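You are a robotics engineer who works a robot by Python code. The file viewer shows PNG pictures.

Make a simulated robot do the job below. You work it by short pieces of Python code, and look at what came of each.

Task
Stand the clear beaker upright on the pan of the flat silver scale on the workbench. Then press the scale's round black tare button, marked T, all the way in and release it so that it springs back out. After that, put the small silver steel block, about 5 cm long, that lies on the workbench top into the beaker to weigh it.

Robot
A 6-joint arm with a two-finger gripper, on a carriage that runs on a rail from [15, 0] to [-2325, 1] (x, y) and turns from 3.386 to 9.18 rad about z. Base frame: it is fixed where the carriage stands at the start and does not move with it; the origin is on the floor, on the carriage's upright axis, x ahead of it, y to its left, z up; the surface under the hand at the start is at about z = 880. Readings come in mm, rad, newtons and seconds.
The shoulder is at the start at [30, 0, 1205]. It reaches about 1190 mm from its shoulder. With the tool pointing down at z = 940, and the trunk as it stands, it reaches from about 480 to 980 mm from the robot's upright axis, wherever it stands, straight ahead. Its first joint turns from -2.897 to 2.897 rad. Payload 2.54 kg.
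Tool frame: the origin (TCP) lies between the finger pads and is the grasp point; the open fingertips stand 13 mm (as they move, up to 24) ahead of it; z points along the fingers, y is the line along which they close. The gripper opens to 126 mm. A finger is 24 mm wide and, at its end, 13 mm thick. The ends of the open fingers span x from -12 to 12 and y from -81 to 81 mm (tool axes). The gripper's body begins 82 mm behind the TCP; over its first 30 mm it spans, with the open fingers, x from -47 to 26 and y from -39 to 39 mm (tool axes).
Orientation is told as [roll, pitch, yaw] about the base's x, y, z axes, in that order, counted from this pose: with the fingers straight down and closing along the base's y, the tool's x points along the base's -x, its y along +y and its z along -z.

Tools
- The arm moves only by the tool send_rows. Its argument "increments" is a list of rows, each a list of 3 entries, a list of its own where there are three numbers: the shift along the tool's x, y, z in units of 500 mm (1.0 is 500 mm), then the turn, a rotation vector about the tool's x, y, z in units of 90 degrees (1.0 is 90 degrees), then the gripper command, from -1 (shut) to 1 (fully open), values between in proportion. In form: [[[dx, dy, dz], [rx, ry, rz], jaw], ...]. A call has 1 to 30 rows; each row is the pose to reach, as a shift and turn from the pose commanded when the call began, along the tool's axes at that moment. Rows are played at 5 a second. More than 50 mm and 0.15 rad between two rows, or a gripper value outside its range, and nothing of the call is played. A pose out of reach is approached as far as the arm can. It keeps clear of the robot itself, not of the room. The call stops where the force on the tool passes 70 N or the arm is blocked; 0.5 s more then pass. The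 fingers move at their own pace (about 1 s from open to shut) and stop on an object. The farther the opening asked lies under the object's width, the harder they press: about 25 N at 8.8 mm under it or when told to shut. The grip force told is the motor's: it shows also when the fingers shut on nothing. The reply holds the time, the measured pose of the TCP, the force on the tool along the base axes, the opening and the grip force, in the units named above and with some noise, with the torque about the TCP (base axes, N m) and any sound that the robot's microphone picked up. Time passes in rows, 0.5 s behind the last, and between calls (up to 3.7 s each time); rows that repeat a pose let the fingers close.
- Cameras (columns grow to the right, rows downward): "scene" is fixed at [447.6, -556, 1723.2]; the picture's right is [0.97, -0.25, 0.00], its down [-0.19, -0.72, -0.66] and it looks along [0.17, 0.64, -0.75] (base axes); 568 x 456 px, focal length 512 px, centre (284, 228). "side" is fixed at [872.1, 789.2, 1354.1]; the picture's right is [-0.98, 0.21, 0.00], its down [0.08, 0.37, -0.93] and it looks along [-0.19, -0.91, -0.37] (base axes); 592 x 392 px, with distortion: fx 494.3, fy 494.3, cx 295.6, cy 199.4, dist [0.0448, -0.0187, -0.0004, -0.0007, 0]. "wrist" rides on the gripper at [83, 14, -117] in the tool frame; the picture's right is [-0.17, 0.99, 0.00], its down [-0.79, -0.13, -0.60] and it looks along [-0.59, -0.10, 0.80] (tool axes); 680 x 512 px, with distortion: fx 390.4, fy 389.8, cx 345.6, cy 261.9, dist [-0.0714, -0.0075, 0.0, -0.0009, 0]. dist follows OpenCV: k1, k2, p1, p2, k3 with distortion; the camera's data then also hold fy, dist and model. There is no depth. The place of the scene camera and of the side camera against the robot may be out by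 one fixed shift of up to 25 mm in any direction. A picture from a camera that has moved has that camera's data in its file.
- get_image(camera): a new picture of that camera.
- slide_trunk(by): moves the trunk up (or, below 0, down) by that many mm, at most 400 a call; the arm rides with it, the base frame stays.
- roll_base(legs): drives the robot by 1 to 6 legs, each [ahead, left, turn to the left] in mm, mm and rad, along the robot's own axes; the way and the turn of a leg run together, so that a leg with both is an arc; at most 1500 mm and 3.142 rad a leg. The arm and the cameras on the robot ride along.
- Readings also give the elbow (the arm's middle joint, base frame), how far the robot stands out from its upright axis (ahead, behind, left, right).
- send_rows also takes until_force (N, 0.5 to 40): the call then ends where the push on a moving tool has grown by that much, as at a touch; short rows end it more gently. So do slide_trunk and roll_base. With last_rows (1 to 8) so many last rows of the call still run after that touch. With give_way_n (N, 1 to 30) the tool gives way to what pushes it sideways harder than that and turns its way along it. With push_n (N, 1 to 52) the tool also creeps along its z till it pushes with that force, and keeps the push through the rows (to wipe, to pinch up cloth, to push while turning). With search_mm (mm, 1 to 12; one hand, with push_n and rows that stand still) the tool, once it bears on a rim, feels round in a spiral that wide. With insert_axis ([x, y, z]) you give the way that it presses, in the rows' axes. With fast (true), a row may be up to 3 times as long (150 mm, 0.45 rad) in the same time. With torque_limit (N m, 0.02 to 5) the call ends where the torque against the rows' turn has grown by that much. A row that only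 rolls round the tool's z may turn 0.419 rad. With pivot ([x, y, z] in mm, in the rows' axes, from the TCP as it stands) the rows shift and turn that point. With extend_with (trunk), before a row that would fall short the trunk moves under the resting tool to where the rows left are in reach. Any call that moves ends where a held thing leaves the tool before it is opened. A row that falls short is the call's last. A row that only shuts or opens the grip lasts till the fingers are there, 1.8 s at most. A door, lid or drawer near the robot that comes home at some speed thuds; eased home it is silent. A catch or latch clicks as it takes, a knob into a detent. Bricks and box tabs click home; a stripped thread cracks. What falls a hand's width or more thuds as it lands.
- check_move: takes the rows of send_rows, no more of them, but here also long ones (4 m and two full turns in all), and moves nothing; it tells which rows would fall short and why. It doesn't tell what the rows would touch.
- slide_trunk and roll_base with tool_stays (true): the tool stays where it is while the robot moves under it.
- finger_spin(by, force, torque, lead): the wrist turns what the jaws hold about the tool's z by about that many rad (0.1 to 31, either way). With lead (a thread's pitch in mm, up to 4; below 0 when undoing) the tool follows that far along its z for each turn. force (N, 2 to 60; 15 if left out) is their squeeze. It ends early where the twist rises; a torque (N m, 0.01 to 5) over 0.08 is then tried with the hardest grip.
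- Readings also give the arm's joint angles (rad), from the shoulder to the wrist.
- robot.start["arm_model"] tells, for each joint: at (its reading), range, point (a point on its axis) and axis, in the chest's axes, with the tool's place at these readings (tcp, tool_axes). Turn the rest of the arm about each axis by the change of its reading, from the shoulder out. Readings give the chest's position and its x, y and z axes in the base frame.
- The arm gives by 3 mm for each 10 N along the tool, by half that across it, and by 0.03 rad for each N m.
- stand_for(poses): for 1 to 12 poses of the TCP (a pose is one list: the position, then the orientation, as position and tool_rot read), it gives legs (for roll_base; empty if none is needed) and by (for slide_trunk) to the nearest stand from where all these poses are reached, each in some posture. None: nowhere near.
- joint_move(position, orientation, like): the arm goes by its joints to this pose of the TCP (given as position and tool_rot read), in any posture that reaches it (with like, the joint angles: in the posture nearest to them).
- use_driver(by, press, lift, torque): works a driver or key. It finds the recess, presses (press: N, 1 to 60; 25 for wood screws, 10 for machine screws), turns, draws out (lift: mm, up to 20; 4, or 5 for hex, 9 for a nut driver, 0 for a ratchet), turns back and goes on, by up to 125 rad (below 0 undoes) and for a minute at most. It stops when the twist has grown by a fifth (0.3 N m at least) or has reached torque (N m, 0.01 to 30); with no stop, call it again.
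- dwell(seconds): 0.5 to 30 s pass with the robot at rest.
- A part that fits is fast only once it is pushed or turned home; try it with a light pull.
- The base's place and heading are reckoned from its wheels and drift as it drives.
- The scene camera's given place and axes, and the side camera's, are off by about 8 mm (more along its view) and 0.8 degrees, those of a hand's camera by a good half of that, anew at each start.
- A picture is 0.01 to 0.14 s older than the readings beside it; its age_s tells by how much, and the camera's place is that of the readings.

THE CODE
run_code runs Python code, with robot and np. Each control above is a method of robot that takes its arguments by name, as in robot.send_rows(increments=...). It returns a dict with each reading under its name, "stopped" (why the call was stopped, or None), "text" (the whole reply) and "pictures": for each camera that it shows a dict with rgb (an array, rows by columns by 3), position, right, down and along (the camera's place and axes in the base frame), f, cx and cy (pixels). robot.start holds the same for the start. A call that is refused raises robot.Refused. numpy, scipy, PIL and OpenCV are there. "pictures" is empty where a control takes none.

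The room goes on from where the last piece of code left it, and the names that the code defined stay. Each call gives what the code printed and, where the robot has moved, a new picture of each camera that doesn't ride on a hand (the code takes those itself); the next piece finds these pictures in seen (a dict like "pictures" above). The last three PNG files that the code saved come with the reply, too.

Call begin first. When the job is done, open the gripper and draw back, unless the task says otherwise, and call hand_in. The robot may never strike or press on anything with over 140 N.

Request:
begin()

```text
The code runs in /workdir/runs/start0.
time: 0.0
position: [533.6, 58.9, 1200.2]
tool_rot: [0.001, -0.001, 0.0]
wrist_force: [0.3, 0.3, -0.1]
ft_torque: [-0.01, 0.0, 0.01]
finger_gap: 124.9
finger_force: 0.0
joint angles: [-0.117, 0.12, 0.0, 2.114, 0.0, 1.571, 0.117]
elbow: [80.1, 6.0, 1647.3]
trunk travel left (down, up): [-425.0, 65.0]
robot x, y, heading: [1.9, -1.1, -0.001]
stands out: [581.0, 2555.0, 300.0, 238.0]
chest position: [0.6, -0.2, 1205.1]
chest axes: [[1.0, 0.0, 0.0], [0.0, 1.0, 0.0], [0.0, 0.0, 1.0]]
at 0 s; pictures: scene, side
```

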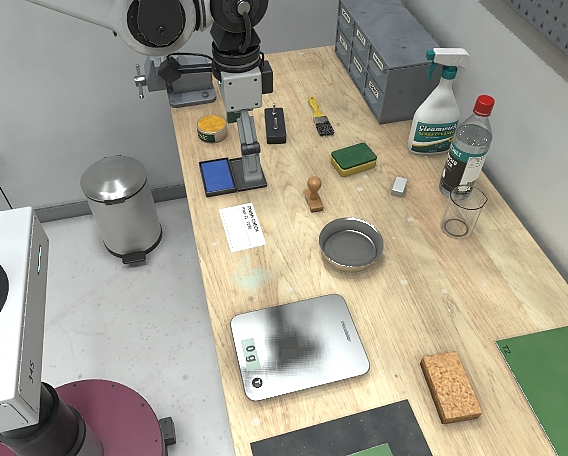

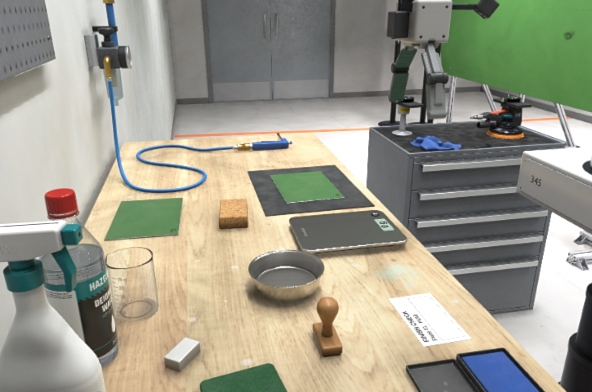

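```python
from PIL import Image
import cv2
print(robot.start.keys())
for k,v in robot.start.items():
    if k not in('pictures','text'): print(k,v)
for c,p in robot.start['pictures'].items():
    print(c,{k:v for k,v in p.items() if k!='rgb'})
r=robot.get_image(camera='wrist')
print(r.keys())
print(r['text'])
w=r['pictures']['wrist']
print({k:v for k,v in w.items() if k!='rgb'})
Image.fromarray(w['rgb']).save('w0.png')
s=robot.start['pictures']['scene']['rgb']
Image.fromarray(s).resize((s.shape[1]*2,s.shape[0]*2),Image.LANCZOS).save('s0.png')
s=robot.start['pictures']['side']['rgb']
Image.fromarray(s).resize((s.shape[1]*2,s.shape[0]*2),Image.LANCZOS).save('d0.png')
```

```text
dict_keys(['stopped', 'text', 'time', 'position', 'tool_rot', 'wrist_force', 'ft_torque', 'finger_gap', 'finger_force', 'joint angles', 'elbow', 'trunk travel left (down, up)', 'robot x, y, heading', 'stands out', 'chest position', 'chest axes', 'pictures', 'arm_model'])
stopped None
time 0.0
position [533.6, 58.9, 1200.2]
tool_rot [0.001, -0.001, 0.0]
wrist_force [0.3, 0.3, -0.1]
ft_torque [-0.01, 0.0, 0.01]
finger_gap 124.9
finger_force 0.0
joint angles [-0.117, 0.12, 0.0, 2.114, 0.0, 1.571, 0.117]
elbow [80.1, 6.0, 1647.3]
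trunk travel left (down, up) [-425.0, 65.0]
robot x, y, heading [1.9, -1.1, -0.001]
stands out [581.0, 2555.0, 300.0, 238.0]
chest position [0.6, -0.2, 1205.1]
chest axes [[1.0, 0.0, 0.0], [0.0, 1.0, 0.0], [0.0, 0.0, 1.0]]
arm_model {'at': [-0.11659, 0.1206, 0.0, 2.11412, 0.0, 1.5708, 0.11659], 'range': [[-2.86234, 2.86234], [-0.90757, 1.46608], [0.0, 0.0], [0.48869, 2.9147], [-2.86234, 2.86234], [-2.00713, 2.00713], [-3.00197, 3.00197]], 'point': [[30.0, 0.0, -178.0], [30.0, 0.0, 0.0], [46.0, 1.9, 133.2], [83.5, 6.3, 443.9], [434.4, 47.4, 230.5], [533.7, 59.0, 230.5], [533.7, 59.0, 165.5]], 'axis': [[0.0, 0.0, -1.0], [0.0, 0.0, 0.0], [0.0, 0.0, 0.0], [0.0, 0.0, 0.0], [0.9932, 0.1163, 0.0], [-0.1163, 0.9932, -0.0001], [0.0, 0.0, -1.0]], 'slides': [False, False, False, False, False, False, False], 'tcp': [533.8, 59.0, -5.2], 'tool_axes': [[-1.0, 0.0, 0.0], [0.0, 1.0, 0.0], [0.0, 0.0, -1.0]]}
scene {'position': array([ 447.6, -556. , 1723.2]), 'right': array([ 0.9681, -0.2505,  0.    ]), 'down': array([-0.1875, -0.7246, -0.6631]), 'along': array([ 0.1661,  0.642 , -0.7485]), 'f': 512.5, 'cx': 284.0, 'cy': 228.0, 'age_s': 0.104}
wrist {'position': array([ 449.4,   74.3, 1316.4]), 'right': array([0.1676, 0.9859, 0.0013]), 'down': array([ 0.7898, -0.135 ,  0.5983]), 'along': array([ 0.5901, -0.0992, -0.8012]), 'f': 390.4, 'cx': 345.6, 'cy': 261.9, 'fy': 389.8, 'dist': array([-0.0714, -0.0075,  0.    , -0.0009,  0.    ]), 'model': 'radial', 'age_s': 0.02}
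side {'position': array([ 872.1,  789.2, 1354.1]), 'right': array([-0.9787,  0.2055,  0.    ]), 'down': array([ 0.0769,  0.366 , -0.9274]), 'along': array([-0.1906, -0.9076, -0.374 ]), 'f': 494.3, 'cx': 295.6, 'cy': 199.4, 'fy': 494.3, 'dist': array([ 0.0448, -0.0187, -0.0004, -0.0007,  0.    ]), 'model': 'radial', 'age_s': 0.104}
dict_keys(['stopped', 'text', 'taken', 'pictures'])
taken
{'position': array([ 449.4,   74.3, 1316.4]), 'right': array([0.1676, 0.9859, 0.0013]), 'down': array([ 0.7898, -0.135 ,  0.5983]), 'along': array([ 0.5901, -0.0992, -0.8012]), 'f': 390.4, 'cx': 345.6, 'cy': 261.9, 'fy': 389.8, 'dist': array([-0.0714, -0.0075,  0.    , -0.0009,  0.    ]), 'model': 'radial', 'age_s': 0.02}
at 0 s; pictures: w0.png, s0.png, d0.png
```

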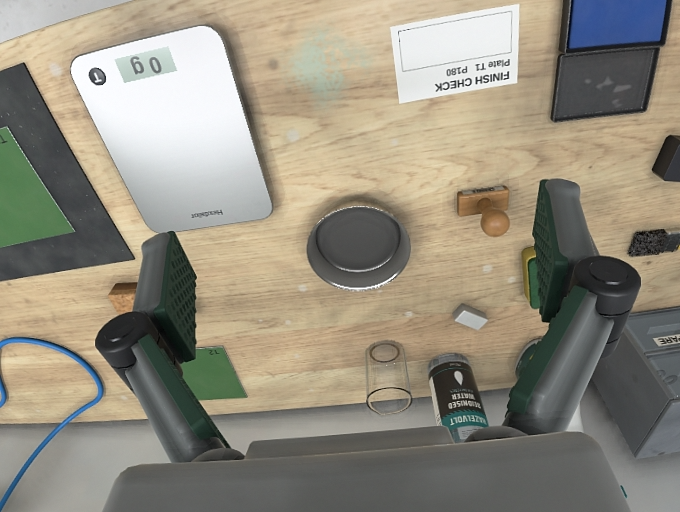

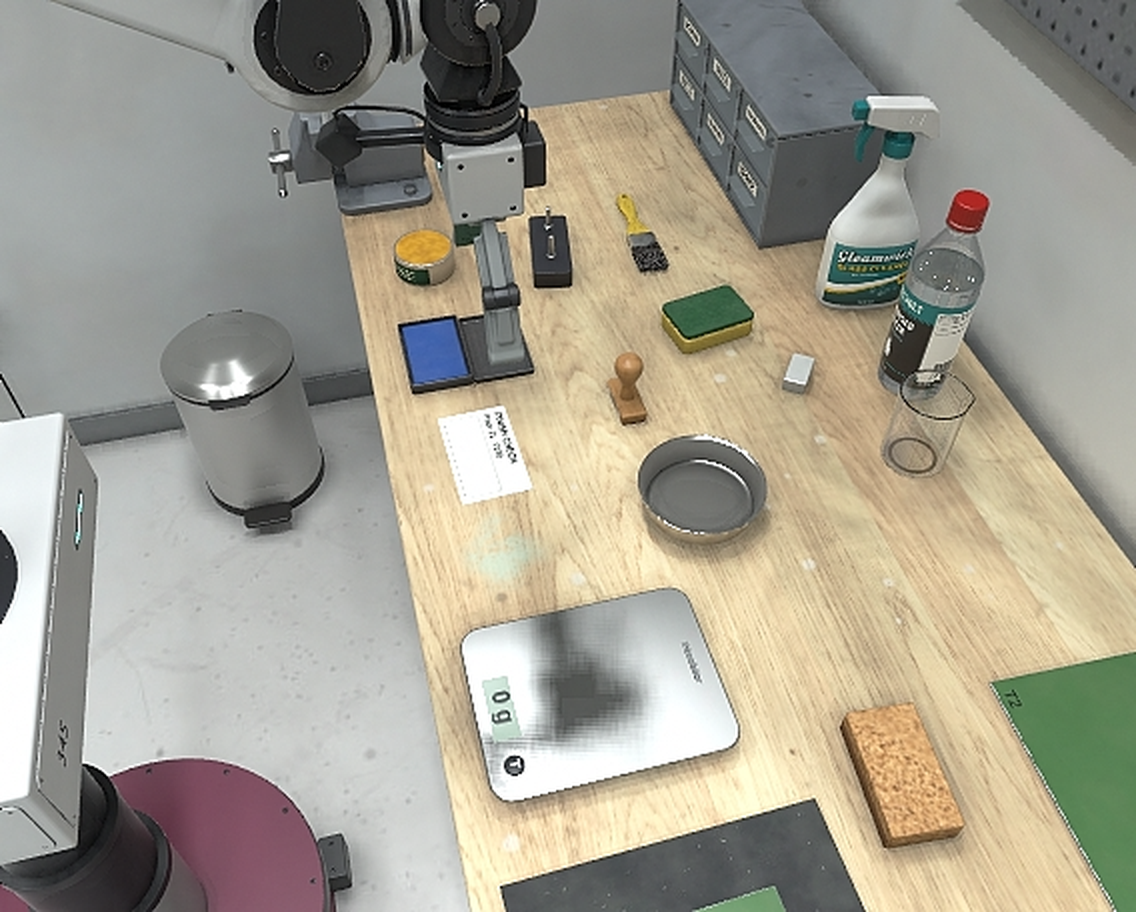

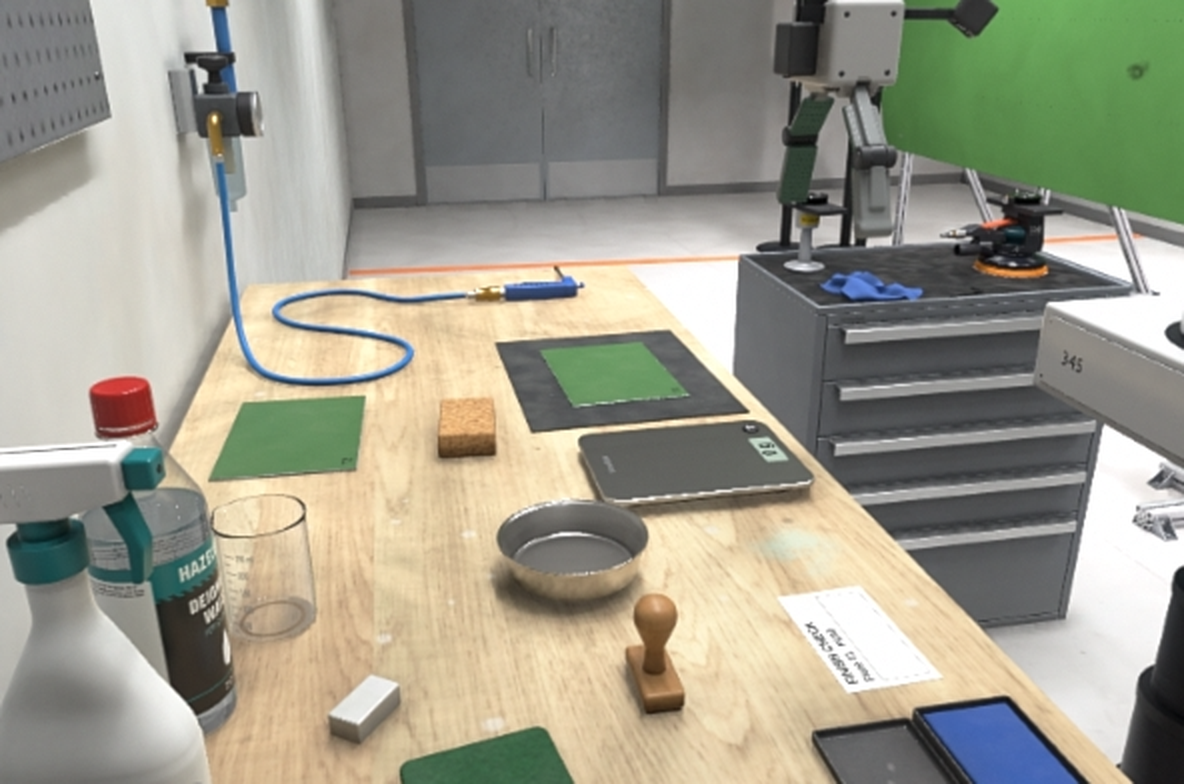

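```python
from scipy.spatial.transform import Rotation as Rot
def ray(p,u,v):
    fy=p.get('fy',p['f'])
    K=np.array([[p['f'],0,p['cx']],[0,fy,p['cy']],[0,0,1.]])
    d=np.array(p.get('dist',np.zeros(5)),float)
    x,y=cv2.undistortPoints(np.array([[[u,v]]],float),K,d)[0,0]
    r=x*np.array(p['right'])+y*np.array(p['down'])+np.array(p['along'])
    return np.array(p['position'],float),r/np.linalg.norm(r)
def onz(p,u,v,z):
    o,r=ray(p,u,v); return o+r*(z-o[2])/r[2]
def proj(p,P):
    P=np.atleast_2d(np.array(P,float))
    R=np.array([p['right'],p['down'],p['along']])
    Q=(P-np.array(p['position']))@R.T
    fy=p.get('fy',p['f'])
    K=np.array([[p['f'],0,p['cx']],[0,fy,p['cy']],[0,0,1.]])
    d=np.array(p.get('dist',np.zeros(5)),float)
    return cv2.projectPoints(Q.reshape(-1,1,3),np.zeros(3),np.zeros(3),K,d)[0].reshape(-1,2)
def tri(obs):
    A=np.zeros((3,3));b=np.zeros(3);rs=[]
    for p,u,v in obs:
        o,r=ray(p,u,v);M=np.eye(3)-np.outer(r,r);A+=M;b+=M@o;rs.append((o,r))
    X=np.linalg.solve(A,b)
    return X,[round(float(np.linalg.norm(np.cross(X-o,r))),1) for o,r in rs]
def crop(p,box,name,s=4):
    im=Image.fromarray(p['rgb'] if isinstance(p,dict) else p).crop(box)
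    im=im.resize((int(im.width*s),int(im.height*s)),Image.BICUBIC); im.save(name)
S0=robot.start['pictures']['scene'];D0=robot.start['pictures']['side'];W0=w
np.set_printoptions(precision=1,suppress=True)
print('T',tri([(S0,257,382.5),(D0,375.5,213.5),(W0,97,76)]))
print('block',tri([(S0,399.5,185),(D0,182.5,350),(W0,471,318)]))
print('beaker bottom',tri([(S0,456,227.5),(D0,136,308.5),(W0,384,352)]))
print('beaker top',tri([(S0,469,197),(D0,129,257.5),(W0,389,401)]))
print('stamp',tri([(S0,314,183),(D0,327.5,306),(W0,495,223)]))
print('bowl',tri([(S0,351,242),(D0,286,266),(W0,359,250)]))
print('cap',tri([(S0,485,101),(D0,60,193)]))
print('paper',tri([(S0,220,209),(D0,470,338.5),(W0,519,5)]),tri([(S0,265,245),(D0,390,299),(W0,399,103)]))
for uv in [(70,58),(217,22),(275,216),(150,235)]: print(onz(W0,*uv,900))
crop(W0,(340,290,520,450),'a.png',5)
crop(S0,(370,80,520,250),'b.png',5)
crop(D0,(0,180,220,392),'c.png',4)
```

```text
T (array([ 487. , -180.6,  906.9]), [11.0, 3.8, 8.3])
block (array([911.3, 200.3, 897.5]), [13.1, 0.9, 12.5])
beaker bottom (array([986.1,  58.7, 882.5]), [13.6, 0.7, 13.8])
beaker top (array([987.9,  57.7, 977. ]), [13.4, 1.4, 12.3])
stamp (array([705.7, 208.8, 947.9]), [11.6, 2.6, 10.2])
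bowl (array([734.5,  48.5, 926.2]), [12.0, 1.0, 11.2])
cap (array([1040.1,  170.6, 1134.3]), [3.2, 3.2])
paper (array([497.6, 244.3, 887.6]), [11.4, 5.0, 10.1]) (array([572.7, 119.2, 886.1]), [10.3, 5.4, 8.3])
[ 456.8 -207.2  900. ]
[458.8 -48.8 900. ]
[672.1 -50.8 900. ]
[ 671.  -218.2  900. ]
at 0 s; pictures: a.png, b.png, c.png
```

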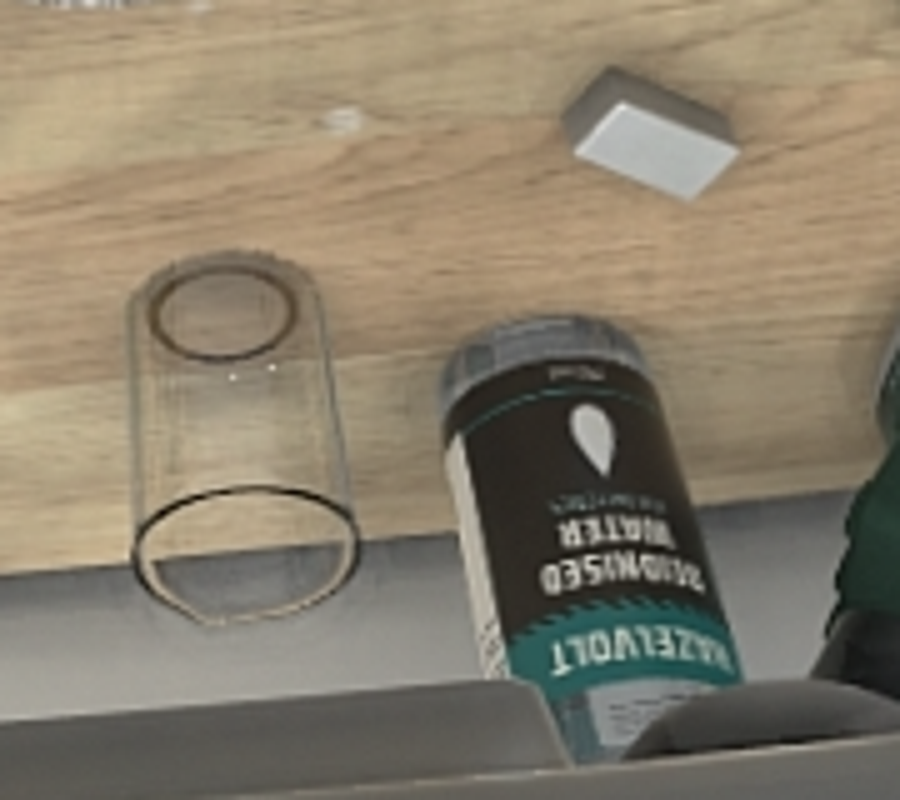

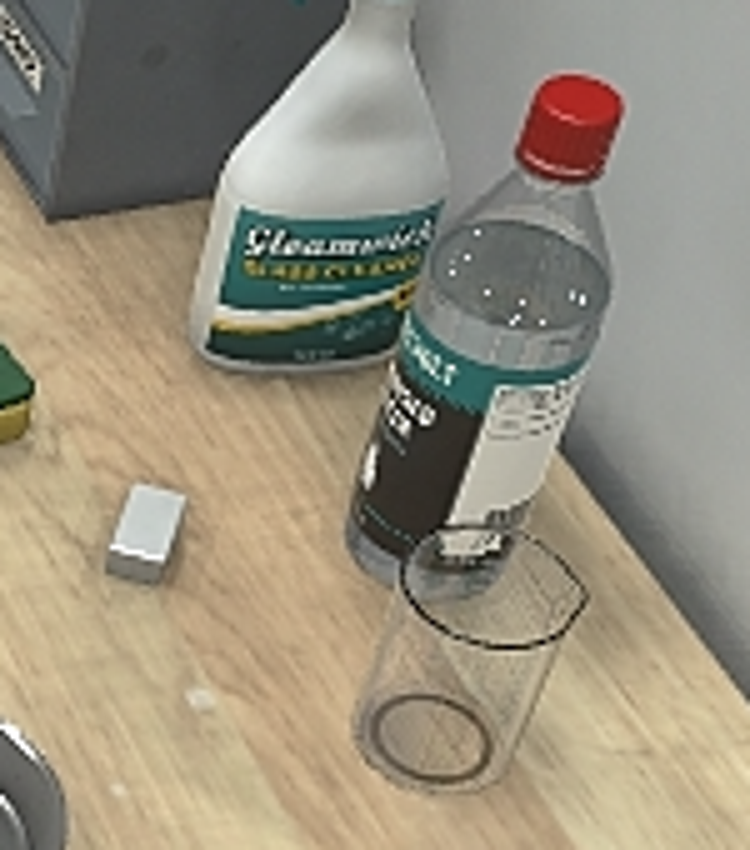

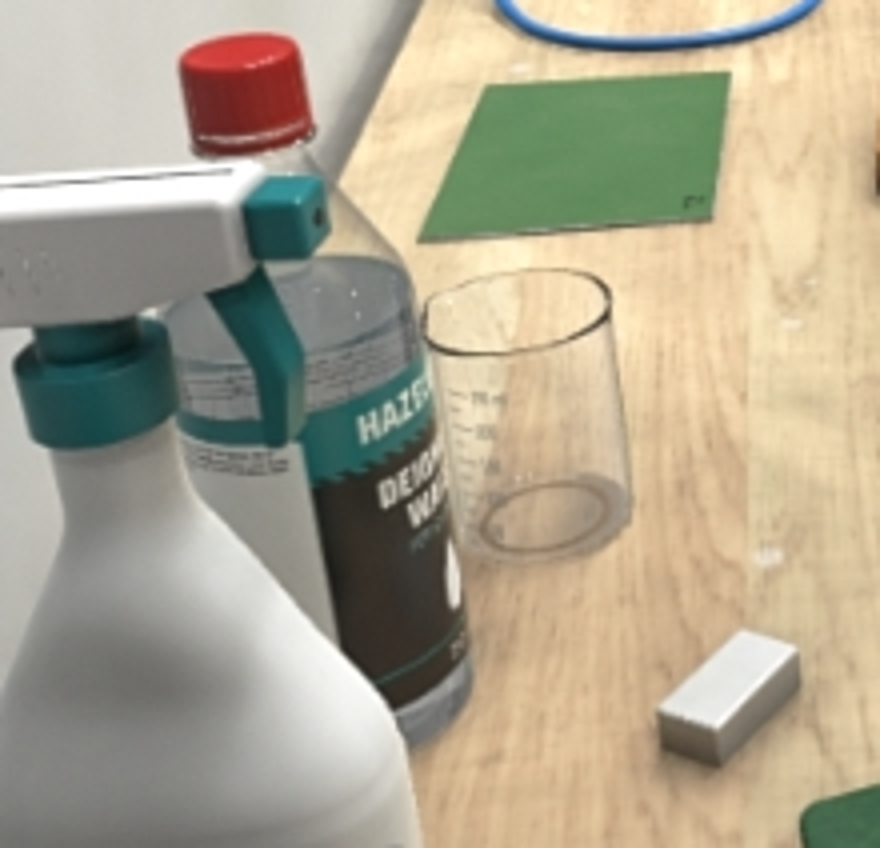

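```python
R0=np.diag([-1.,1,-1])
def Rt(rpy): return Rot.from_euler('xyz',rpy).as_matrix()@R0
def rpy_of(R): return Rot.from_matrix(R@R0).as_euler('xyz')
def Rly(lean=0,yaw=0,roll=0):
    # lean>0: fingers point forward (+x) ; degrees
    return Rt(np.radians([roll,-lean,yaw]))
ST={'p':np.array(robot.start['position'],float),'R':Rt(robot.start['tool_rot']),'jaw':1.0,'last':robot.start}
def jawv(mm): return float(np.clip(mm/126*2-1,-1,1))
def mkrows(p,R,jaw,step=30,astep=0.1,hold=0,p0=None,R0_=None):
    p0=ST['p'] if p0 is None else p0; Ra=ST['R'] if R0_ is None else R0_
    d=Ra.T@(np.array(p,float)-p0); rv=Rot.from_matrix(Ra.T@R).as_rotvec()
    n=int(max(1,np.ceil(np.linalg.norm(d)/step),np.ceil(np.linalg.norm(rv)/astep)))
    rows=[[list(map(float,d*i/n/500)),list(map(float,rv*i/n/(np.pi/2))),jaw] for i in range(1,n+1)]
    return rows+[rows[-1]]*hold
def show(r):
    print('t',r['time'],'pos',r['position'],'rot',np.round(np.degrees(r['tool_rot']),2).tolist(),'F',r['wrist_force'],'T',r['ft_torque'],'gap',r['finger_gap'],'grip',r['finger_force'],'stop',r['stopped'])
    extra=[l for l in r['text'].split('\n') if not any(l.startswith(k) for k in ['time','position','tool_rot','wrist_force','ft_torque','finger_gap','finger_force','joint angles','elbow','trunk travel','robot x','stands out','chest'])]
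    if extra: print('   ',extra)
def sync(r):
    ST['p']=np.array(r['position'],float);ST['R']=Rt(r['tool_rot']);ST['last']=r
def go(p=None,R=None,jaw=None,step=30,astep=0.1,hold=1,quiet=False,**kw):
    p=ST['p'] if p is None else np.array(p,float); R=ST['R'] if R is None else R
    jaw=ST['jaw'] if jaw is None else jaw
    rows=mkrows(p,R,jaw,step,astep,hold)
    assert len(rows)<=30,len(rows)
    r=robot.send_rows(increments=rows,**kw)
    ST['jaw']=jaw;ST['last']=r
    if r['stopped'] is None and np.linalg.norm(np.array(r['position'])-p)<6 and 'push_n' not in kw:
        ST['p']=p.copy();ST['R']=R.copy()
    else: sync(r)
    if not quiet: show(r)
    return r
def chk(p,R):
    r=robot.check_move(increments=mkrows(p,R,ST['jaw'],200,0.5))
    print(r['text'])
def wpic(name=None):
    p=robot.get_image(camera='wrist')['pictures']['wrist']
    p['tcp']=np.array(ST['last']['position'],float);p['Rtool']=Rt(ST['last']['tool_rot'])
    if name: Image.fromarray(p['rgb']).save(name)
    return p
W0['tcp']=ST['p'].copy();W0['Rtool']=ST['R'].copy()
print(Rly(20)[:,2].round(2).tolist())
for lean in (0,10,20,30):
    print('lean',lean);chk([987,58,945],Rly(lean))
chk([911,200,900],Rly(0,-30))
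chk([487,-181,925],Rly(0))
chk([580,-130,965],Rly(15))
```

```text
[0.34, 0.0, -0.94]
lean 0
would fall short: row 3 (row 3: joint 2 at its end (1 is at the shoulder); short by 8.0 mm and 0.0 rad; the last pose is in reach with the trunk moved by -50.0 mm; with extend_with the robot looks for a place from which the rows are in reach)
lean 10
every row is in reach
lean 20
every row is in reach
lean 30
every row is in reach
every row is in reach
every row is in reach
every row is in reach
at 0 s; pictures: scene, side
```

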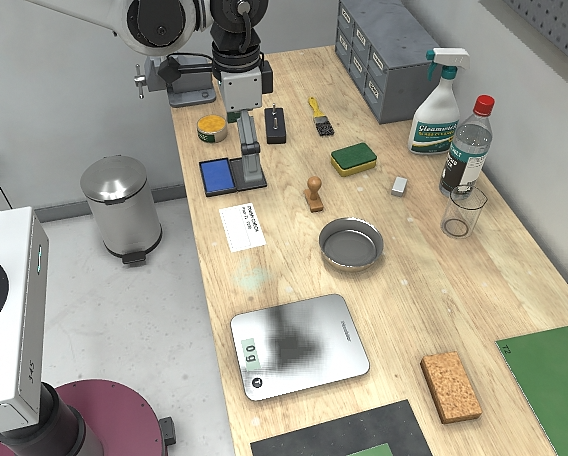

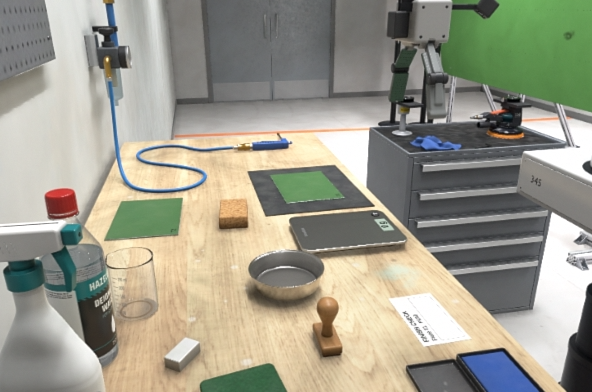

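```python
V=[W0]
go([700,60,1150],Rly(0,0),hold=2);V.append(wpic('v1.png'))
go([830,70,1090],Rly(0,0),hold=2);V.append(wpic('v2.png'))
go([800,40,1100],Rly(-10,45),hold=2);V.append(wpic('v3.png'))
```

```text
t 1.9 pos [700.3, 58.5, 1150.2] rot [0.06, 0.06, 0.0] F [-0.3, -0.6, -0.1] T [0.0, -0.01, -0.01] gap 124.3 grip 0.0 stop None
    ['mean force: [0.94, 0.25, 0.16]', "joints allow a turn about the tool's z of: [2.793, -2.967]"]
t 3.6 pos [832.3, 71.8, 1087.5] rot [0.06, 0.06, 0.0] F [-0.4, -0.2, -0.2] T [0.06, 0.01, 0.03] gap 124.3 grip 0.0 stop None
    ['mean force: [0.79, 0.11, -0.18]', "joints allow a turn about the tool's z of: [2.793, -2.967]"]
t 6.0 pos [800.2, 39.3, 1099.8] rot [0.11, 10.14, 45.09] F [0.9, 0.0, 0.1] T [0.0, 0.01, 0.05] gap 124.7 grip 0.2 stop None
    ['mean force: [-0.18, -0.21, -0.05]', "joints allow a turn about the tool's z of: [3.665, -2.269]"]
at 6 s; pictures: scene, side, v1.png, v2.png, v3.png
```

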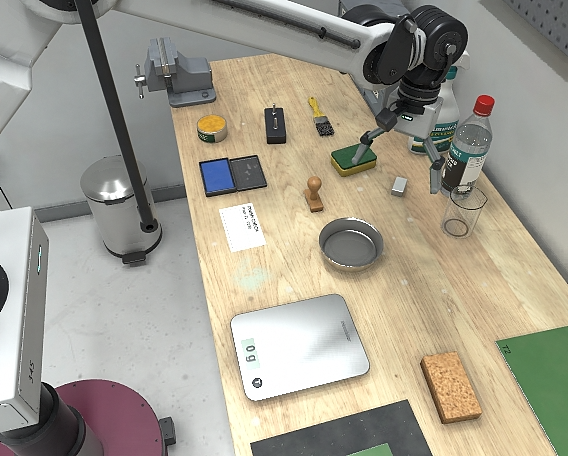

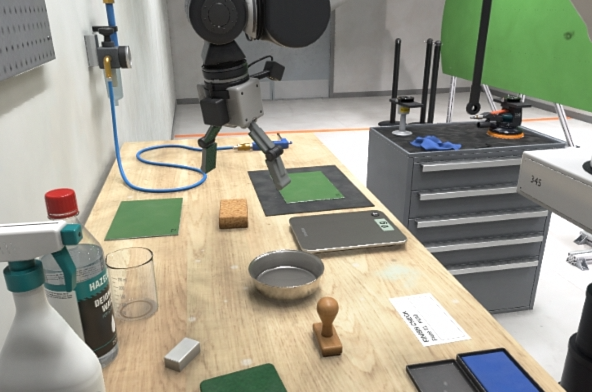

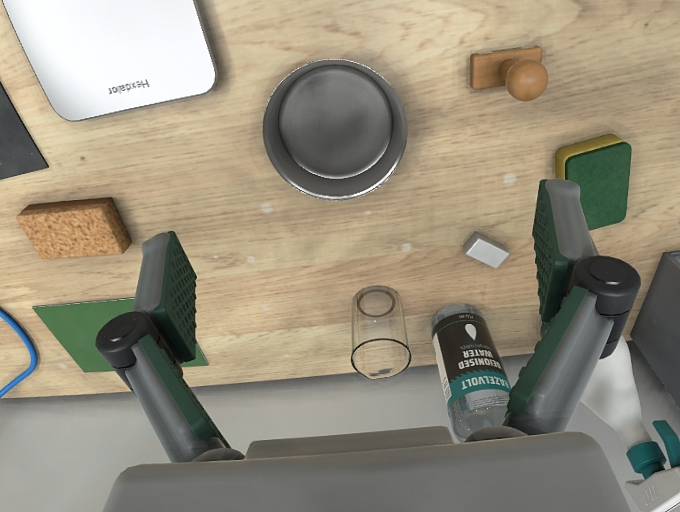

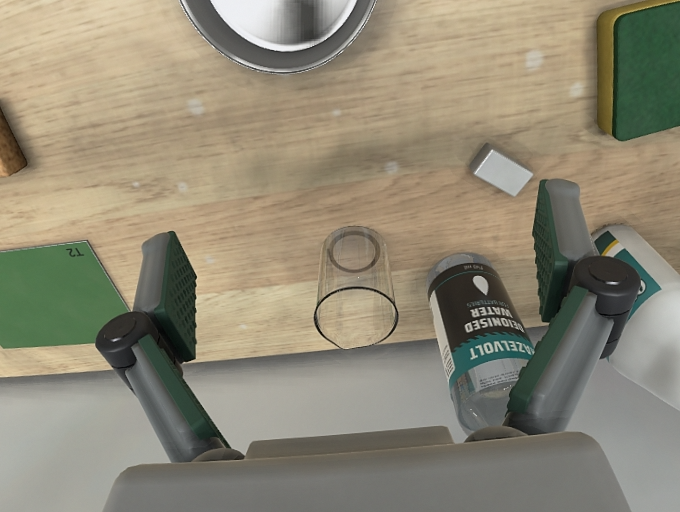

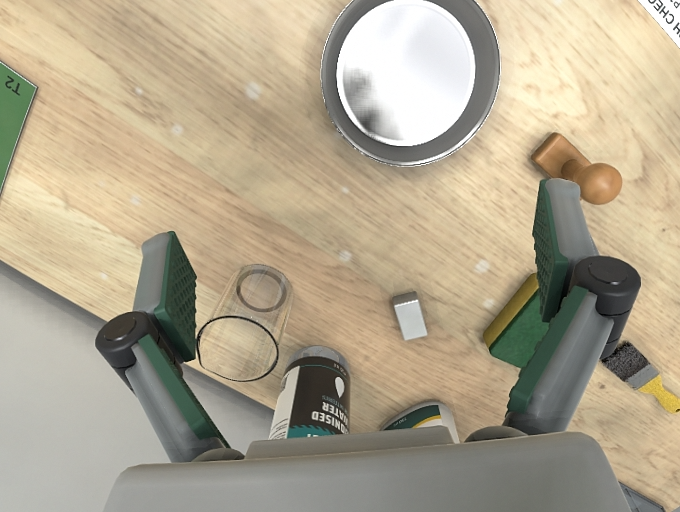

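```python
go([780,40,1100],Rly(-5,-45),hold=3);V.append(wpic('v4.png'))
go([650,-60,1100],Rly(-10,-70),hold=3);V.append(wpic('v5.png'))
go([560,-130,1080],Rly(-15,0),hold=3);V.append(wpic('v6.png'))
```

```text
t 9.9 pos [780.8, 39.7, 1098.1] rot [-0.06, 4.93, -45.03] F [0.0, -0.4, -0.2] T [-0.02, -0.01, -0.03] gap 124.7 grip 0.0 stop None
    ['mean force: [0.14, 0.19, -0.11]', "joints allow a turn about the tool's z of: [2.094, -3.84]"]
t 11.8 pos [650.8, -59.6, 1099.8] rot [0.17, 10.08, -70.13] F [-0.1, -0.3, -1.3] T [0.0, -0.03, 0.06] gap 124.7 grip 0.0 stop None
    ['mean force: [-0.57, -0.2, -0.23]', "joints allow a turn about the tool's z of: [1.92, -4.014]"]
t 15.2 pos [560.5, -128.4, 1079.5] rot [-0.06, 14.95, 0.0] F [0.1, 0.3, -0.2] T [-0.02, -0.06, 0.0] gap 124.7 grip 0.1 stop None
    ['mean force: [-0.07, -0.07, -0.2]', "joints allow a turn about the tool's z of: [3.142, -2.793]"]
at 15 s; pictures: scene, side, v4.png, v5.png, v6.png
```

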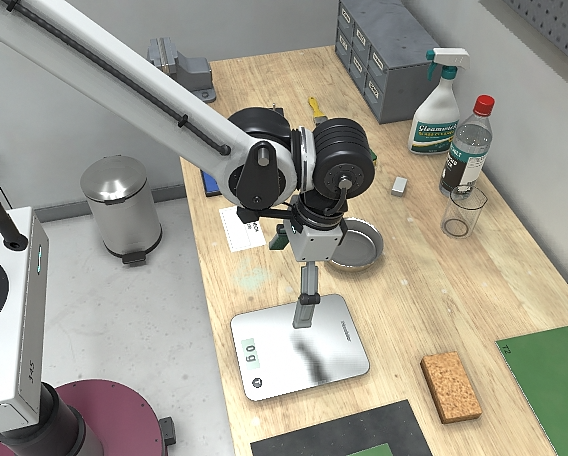

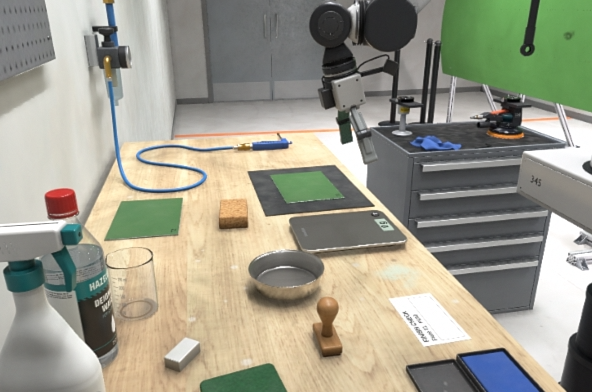

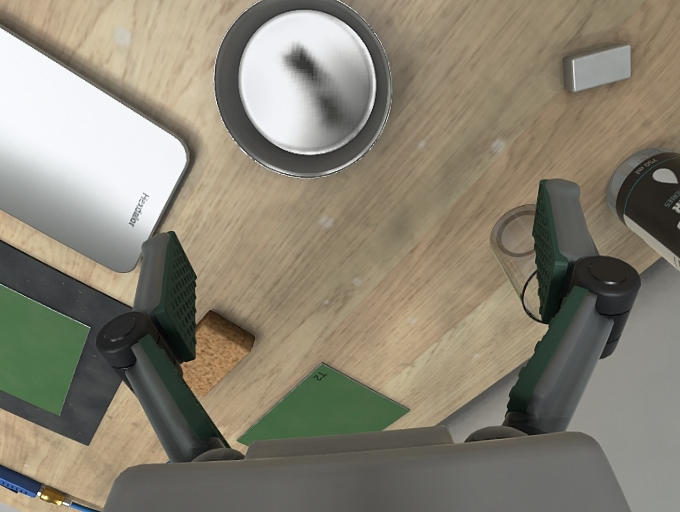

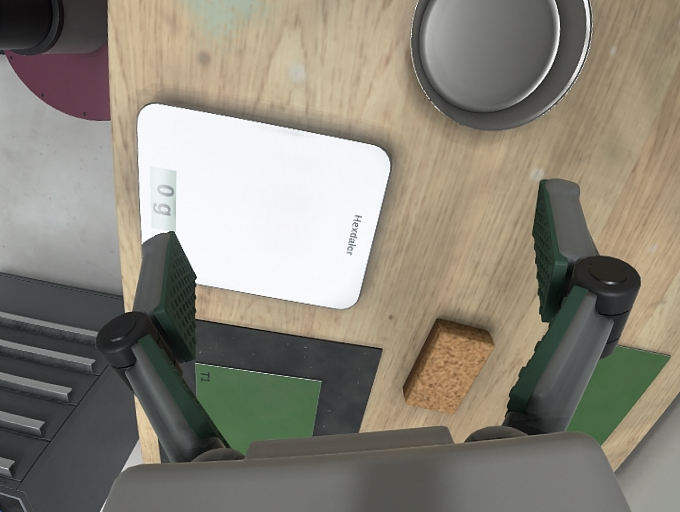

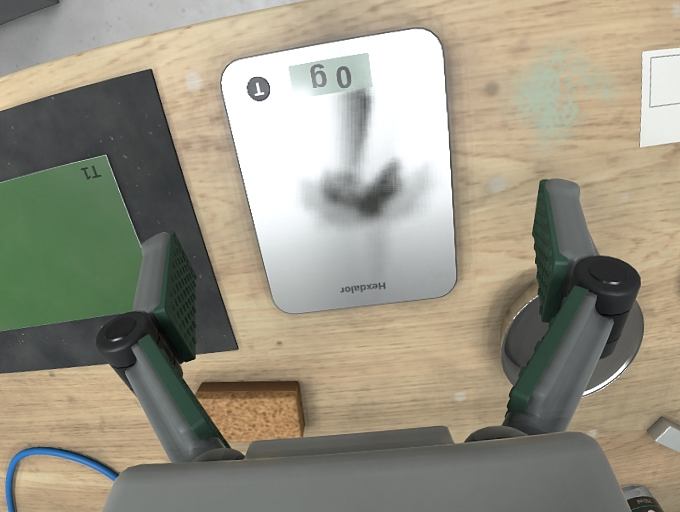

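```python
from scipy.optimize import least_squares
def ortho(p,z,x0=430,x1=1120,y0=-350,y1=400,res=1.0):
    xs=np.arange(x0,x1,res);ys=np.arange(y0,y1,res)
    X,Y=np.meshgrid(xs,ys,indexing='ij')
    P=np.c_[X.ravel(),Y.ravel(),np.full(X.size,z)]
    R=np.array([p['right'],p['down'],p['along']]);Q=(P-p['position'])@R.T
    x=Q[:,0]/Q[:,2];y=Q[:,1]/Q[:,2];r2=x*x+y*y
    k1,k2,p1,p2,k3=p.get('dist',np.zeros(5))
    f=1+k1*r2+k2*r2**2
    u=(x*f+2*p1*x*y+p2*(r2+2*x*x))*p['f']+p['cx'];v=(y*f+p1*(r2+2*y*y)+2*p2*x*y)*p.get('fy',p['f'])+p['cy']
    bad=(Q[:,2]<1)|(r2>2.2);u[bad]=-10;v[bad]=-10
    return cv2.remap(p['rgb'],u.reshape(X.shape).astype('f4'),v.reshape(X.shape).astype('f4'),cv2.INTER_LINEAR)
O=[ortho(p,880) for p in V]
def wood(o):
    o=o.astype(int);m=(o[...,0]-o[...,2]>12)&(o[...,0]>110)&(o[...,0]-o[...,1]<50)
    m=cv2.morphologyEx(m.astype('u1'),cv2.MORPH_CLOSE,np.ones((13,13),'u1'))
    return m
def hp(o):
    g=cv2.cvtColor(o,cv2.COLOR_RGB2GRAY).astype('f4')
    return cv2.GaussianBlur(g,(0,0),1.2)-cv2.GaussianBlur(g,(0,0),6)
H=[hp(o) for o in O];M=[cv2.erode(wood(o),np.ones((61,61),'u1')) for o in O]
matches=[]
for i in range(len(V)):
  for j in range(i+1,len(V)):
    for a in range(45,O[0].shape[0]-45,20):
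      for b in range(45,O[0].shape[1]-45,20):
        if M[i][a,b] and M[j][a,b]:
            t=H[i][a-22:a+23,b-22:b+23];s=H[j][a-38:a+39,b-38:b+39]
            c=cv2.matchTemplate(s,t,cv2.TM_CCOEFF_NORMED)
            _,mx,_,(lb,la)=cv2.minMaxLoc(c)
            if mx>0.7 and 0<la<32 and 0<lb<32:
                da=0.5*(c[la-1,lb]-c[la+1,lb])/(c[la-1,lb]-2*mx+c[la+1,lb]);db=0.5*(c[la,lb-1]-c[la,lb+1])/(c[la,lb-1]-2*mx+c[la,lb+1])
                Pi=[430+a,-350+b,880];Pj=[430+a+la-16+da,-350+b+lb-16+db,880]
                matches.append((i,j,proj(V[i],Pi)[0],proj(V[j],Pj)[0],np.array(Pj)-Pi))
from collections import Counter
print(Counter((m[0],m[1]) for m in matches))
for k in sorted(set((m[0],m[1]) for m in matches)):
    print(k,np.median([m[4] for m in matches if (m[0],m[1])==k],axis=0))
```

```text
Counter({(0, 1): 211, (0, 3): 171, (0, 4): 168, (0, 2): 157, (1, 4): 154, (1, 2): 144, (1, 3): 141, (2, 4): 131, (2, 3): 121, (3, 4): 121, (0, 6): 53, (1, 5): 45, (0, 5): 41, (1, 6): 33, (4, 5): 30, (4, 6): 29, (5, 6): 29, (2, 6): 24, (2, 5): 23, (3, 5): 10, (3, 6): 8})
(0, 1) [2.8 0.  0. ]
(0, 2) [4.5 1.8 0. ]
(0, 3) [ 3.  -2.7  0. ]
(0, 4) [8.8 4.1 0. ]
(0, 5) [9.8 1.2 0. ]
(0, 6) [ 2.9 -3.8  0. ]
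(1, 2) [1.9 1.8 0. ]
(1, 3) [ 0.4 -2.9  0. ]
(1, 4) [6.  4.1 0. ]
(1, 5) [6.9 1.6 0. ]
(1, 6) [ 0.2 -3.5  0. ]
(2, 3) [-1.6 -4.6  0. ]
(2, 4) [4.  2.4 0. ]
(2, 5) [ 6.3 -0.4  0. ]
(2, 6) [-1.  -5.4  0. ]
(3, 4) [5.1 7.1 0. ]
(3, 5) [8.9 4.  0. ]
(3, 6) [ 0.3 -0.8  0. ]
(4, 5) [ 2.6 -2.8  0. ]
(4, 6) [-4.7 -7.8  0. ]
(5, 6) [-6.6 -4.8  0. ]
at 15 s; pictures: none, as the robot has not moved
```

```python
def corr(p,x,dv=None):
    q=dict(p);C=np.array([p['right'],p['down'],p['along']]).T
    C2=C@Rot.from_rotvec(x[3:6]).as_matrix()
    pos=np.array(p['position'])+C@x[:3]
    if dv is not None:
        pos=pos+dv[:3];C2=Rot.from_rotvec(dv[3:]).as_matrix()@C2
    q['position']=pos;q['right'],q['down'],q['along']=C2.T
    return q
def und(p,uv):
    K=np.array([[p['f'],0,p['cx']],[0,p['fy'],p['cy']],[0,0,1.]])
    return np.r_[cv2.undistortPoints(np.array([[uv]],float),K,np.array(p['dist']))[0,0],1]
I=np.array([m[0] for m in matches]);J=np.array([m[1] for m in matches])
A=np.array([und(W0,m[2]) for m in matches]);B=np.array([und(W0,m[3]) for m in matches])
def res(x):
    cams=[corr(p,x,x[7+6*k:13+6*k]) for k,p in enumerate(V)]
    Cs=np.array([np.array([c['right'],c['down'],c['along']]).T for c in cams]);Ps=np.array([c['position'] for c in cams])
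    def hit(K,U):
        r=np.einsum('nij,nj->ni',Cs[K],U);o=Ps[K];return o+r*((x[6]-o[:,2])/r[:,2])[:,None]
    e=(hit(I,A)-hit(J,B))[:,:2].ravel()/1.0
    pv=x[7:].reshape(-1,6)/np.array([.4,.4,.4,.0012,.0012,.0012])
    return np.r_[e,pv.ravel(),x[:3]/4,x[3:6]/0.008]
x0=np.zeros(7+6*len(V));x0[6]=880
sol=least_squares(res,x0,loss='soft_l1',x_scale=np.r_[1,1,1,.002,.002,.002,1,np.tile([1,1,1,.002,.002,.002],len(V))])
X=sol.x
print(X[:3],np.degrees(X[3:6]).round(2).tolist(),X[6])
e=res(X)[:2*len(matches)];print(np.median(abs(e)),e.std())
print(X[7:].reshape(-1,6)*[1,1,1,1000,1000,1000])
cov=np.linalg.inv(sol.jac.T@sol.jac);print(np.sqrt(np.diag(cov))[:7].round(4).tolist())
VC=[corr(p,X,X[7+6*k:13+6*k]) for k,p in enumerate(V)]
crop(V[2],(290,120,550,370),'a.png',4)
crop(V[3],(180,240,440,400),'b.png',4)
crop(V[6],(200,10,470,330),'c.png',3)
```

```text
[-3.9  0.7 -0.5] [-0.69, 0.26, -0.5] 880.7208050189964
0.08396767147104356 0.6580702205031344
[[-0.  -0.4 -0.1 -1.3  1.4  1.5]
 [-0.7  0.2  0.5  2.2 -0.4 -0.4]
 [ 0.2 -0.   0.5 -0.2  0.6  0.9]
 [ 0.1 -0.1 -0.3 -0.9 -0.6 -1.6]
 [ 0.  -1.3 -0.4 -0.  -0.7 -0.6]
 [ 0.   0.3  0.  -4.2 -0.3  0.1]
 [ 0.1  0.5 -0.   0.5  0.3  0.3]]
[0.4116, 1.2258, 1.9196, 0.0009, 0.0013, 0.0019, 2.2186]
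at 15 s; pictures: a.png, b.png, c.png
```

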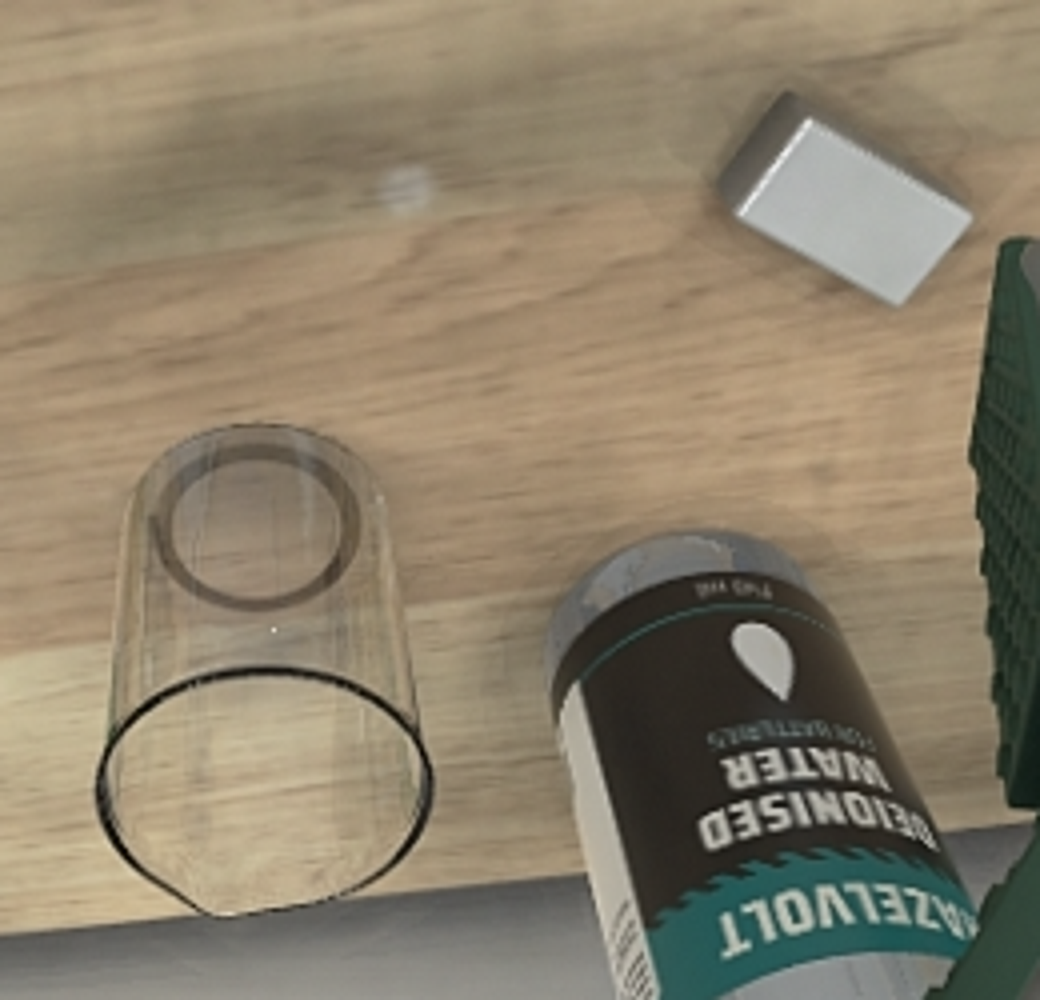

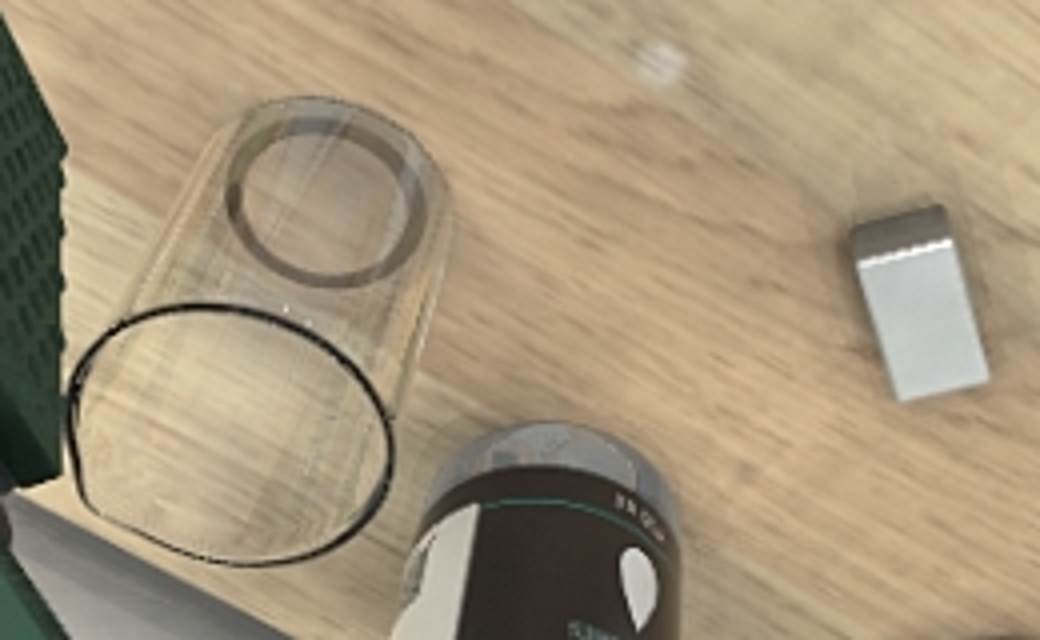

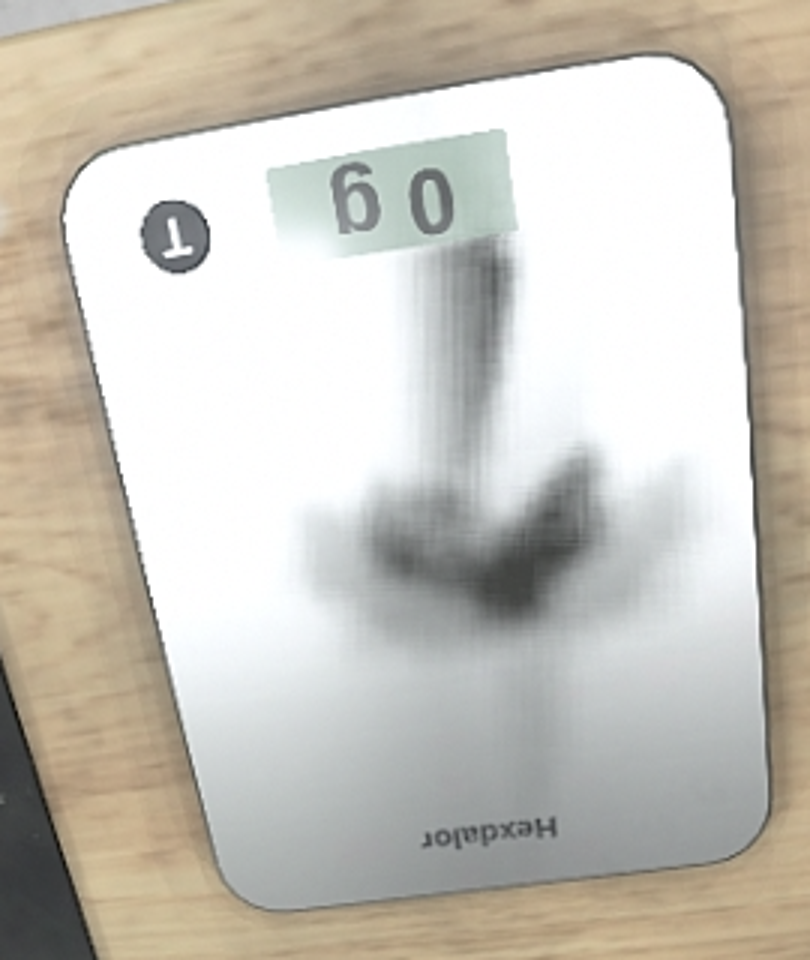

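```python
def cp(box,s,pts): return [(box[0]+(x+.5)/s-.5,box[1]+(y+.5)/s-.5) for x,y in pts]
b2=(290,120);b3=(180,240);b6=(200,10)
# block top corners
c2=cp(b2,4,[(735,214),(808,117),(974,216),(902,307)])
c3=cp(b3,4,[(858,263),(952,238),(990,381),(899,403)])
BC=[]
for a,b in zip(c2,c3):
    P,e=tri([(VC[2],*a),(VC[3],*b)]);BC.append(P);print(P,e)
BC=np.array(BC);print('centre',BC.mean(0),[np.linalg.norm(BC[i]-BC[(i+1)%4]).round(1) for i in range(4)])
d=(BC[2]-BC[1]+BC[3]-BC[0]);print('dir',np.degrees(np.arctan2(d[1],d[0])))
# rim
r2=cp(b2,4,[(100,790),(115,735),(165,692),(260,670),(350,688),(410,735),(430,790),(405,850),(350,888),(125,850)])
r3=cp(b3,4,[(72,410),(90,355),(135,320),(200,306),(280,320),(350,365),(392,450),(370,515),(310,555),(245,566),(180,555)])
def rr(x):
    e=[]
    for c,pts in((VC[2],r2),(VC[3],r3)):
        for uv in pts:
            P=onz(c,*uv,x[2]);e.append(np.hypot(*(P[:2]-x[:2]))-x[3])
    return e
s=least_squares(rr,[987,58,975,35]);print('rim',s.x,np.round(s.fun,1));RIM=s.x
print('bottom',tri([(VC[2],*cp(b2,4,[(256,527)])[0]),(VC[3],*cp(b3,4,[(326,201)])[0])]))
print('spout',tri([(VC[2],*cp(b2,4,[(217,915)])[0]),(VC[3],*cp(b3,4,[(88,508)])[0])]))
print('bottle base front',onz(VC[2],*cp(b2,4,[(690,530)])[0],885),onz(VC[2],*cp(b2,4,[(547,650)])[0],900))
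Tp=cp(b6,3,[(175,236)])[0]
print('T',tri([(VC[6],*Tp),(VC[0],97,76)]))
print('logo',tri([(VC[6],*cp(b6,3,[(489,833)])[0]),(VC[0],207,213.5),(VC[1],129,88),(VC[5],354.5,235.5),(VC[4],139.5,210.5)]))
o=ortho(VC[6],900,430,720,-260,0,0.33);Image.fromarray(o).save('a.png')
o=ortho(VC[2],RIM[2],930,1060,0,130,0.2);Image.fromarray(o).save('b.png')
```

```text
[902.  166.1 899.3] [0.1, 0.1]
[882.9 181.  897.7] [0.0, 0.0]
[910.3 218.2 898.4] [0.1, 0.1]
[932.3 205.8 895.2] [0.0, 0.0]
centre [906.9 192.8 897.6] [np.float64(24.3), np.float64(46.2), np.float64(25.5), np.float64(50.0)]
dir 53.17497753756177
rim [980.7  52.4 976.6  34.6] [-0.5  0.4  0.8  0.4 -0.2 -0.6 -0.2 -0.1 -0.2 -0.9 -0.9 -0.3  0.1  0.4
  0.4  0.1 -0.3 -0.6 -0.3  0.9  1.8]
bottom (array([982.1,  51.9, 878.3]), [0.2, 0.2])
spout (array([1018.6,   36.5,  974.8]), [0.2, 0.2])
bottle base front [995.6 161.7 885. ] [1017.   122.2  900. ]
T (array([ 486.5, -195.5,  899. ]), [0.1, 0.1])
logo (array([ 663.8, -140.4,  897.5]), [0.6, 0.6, 0.4, 0.6, 0.6])
at 15 s; pictures: a.png, b.png
```

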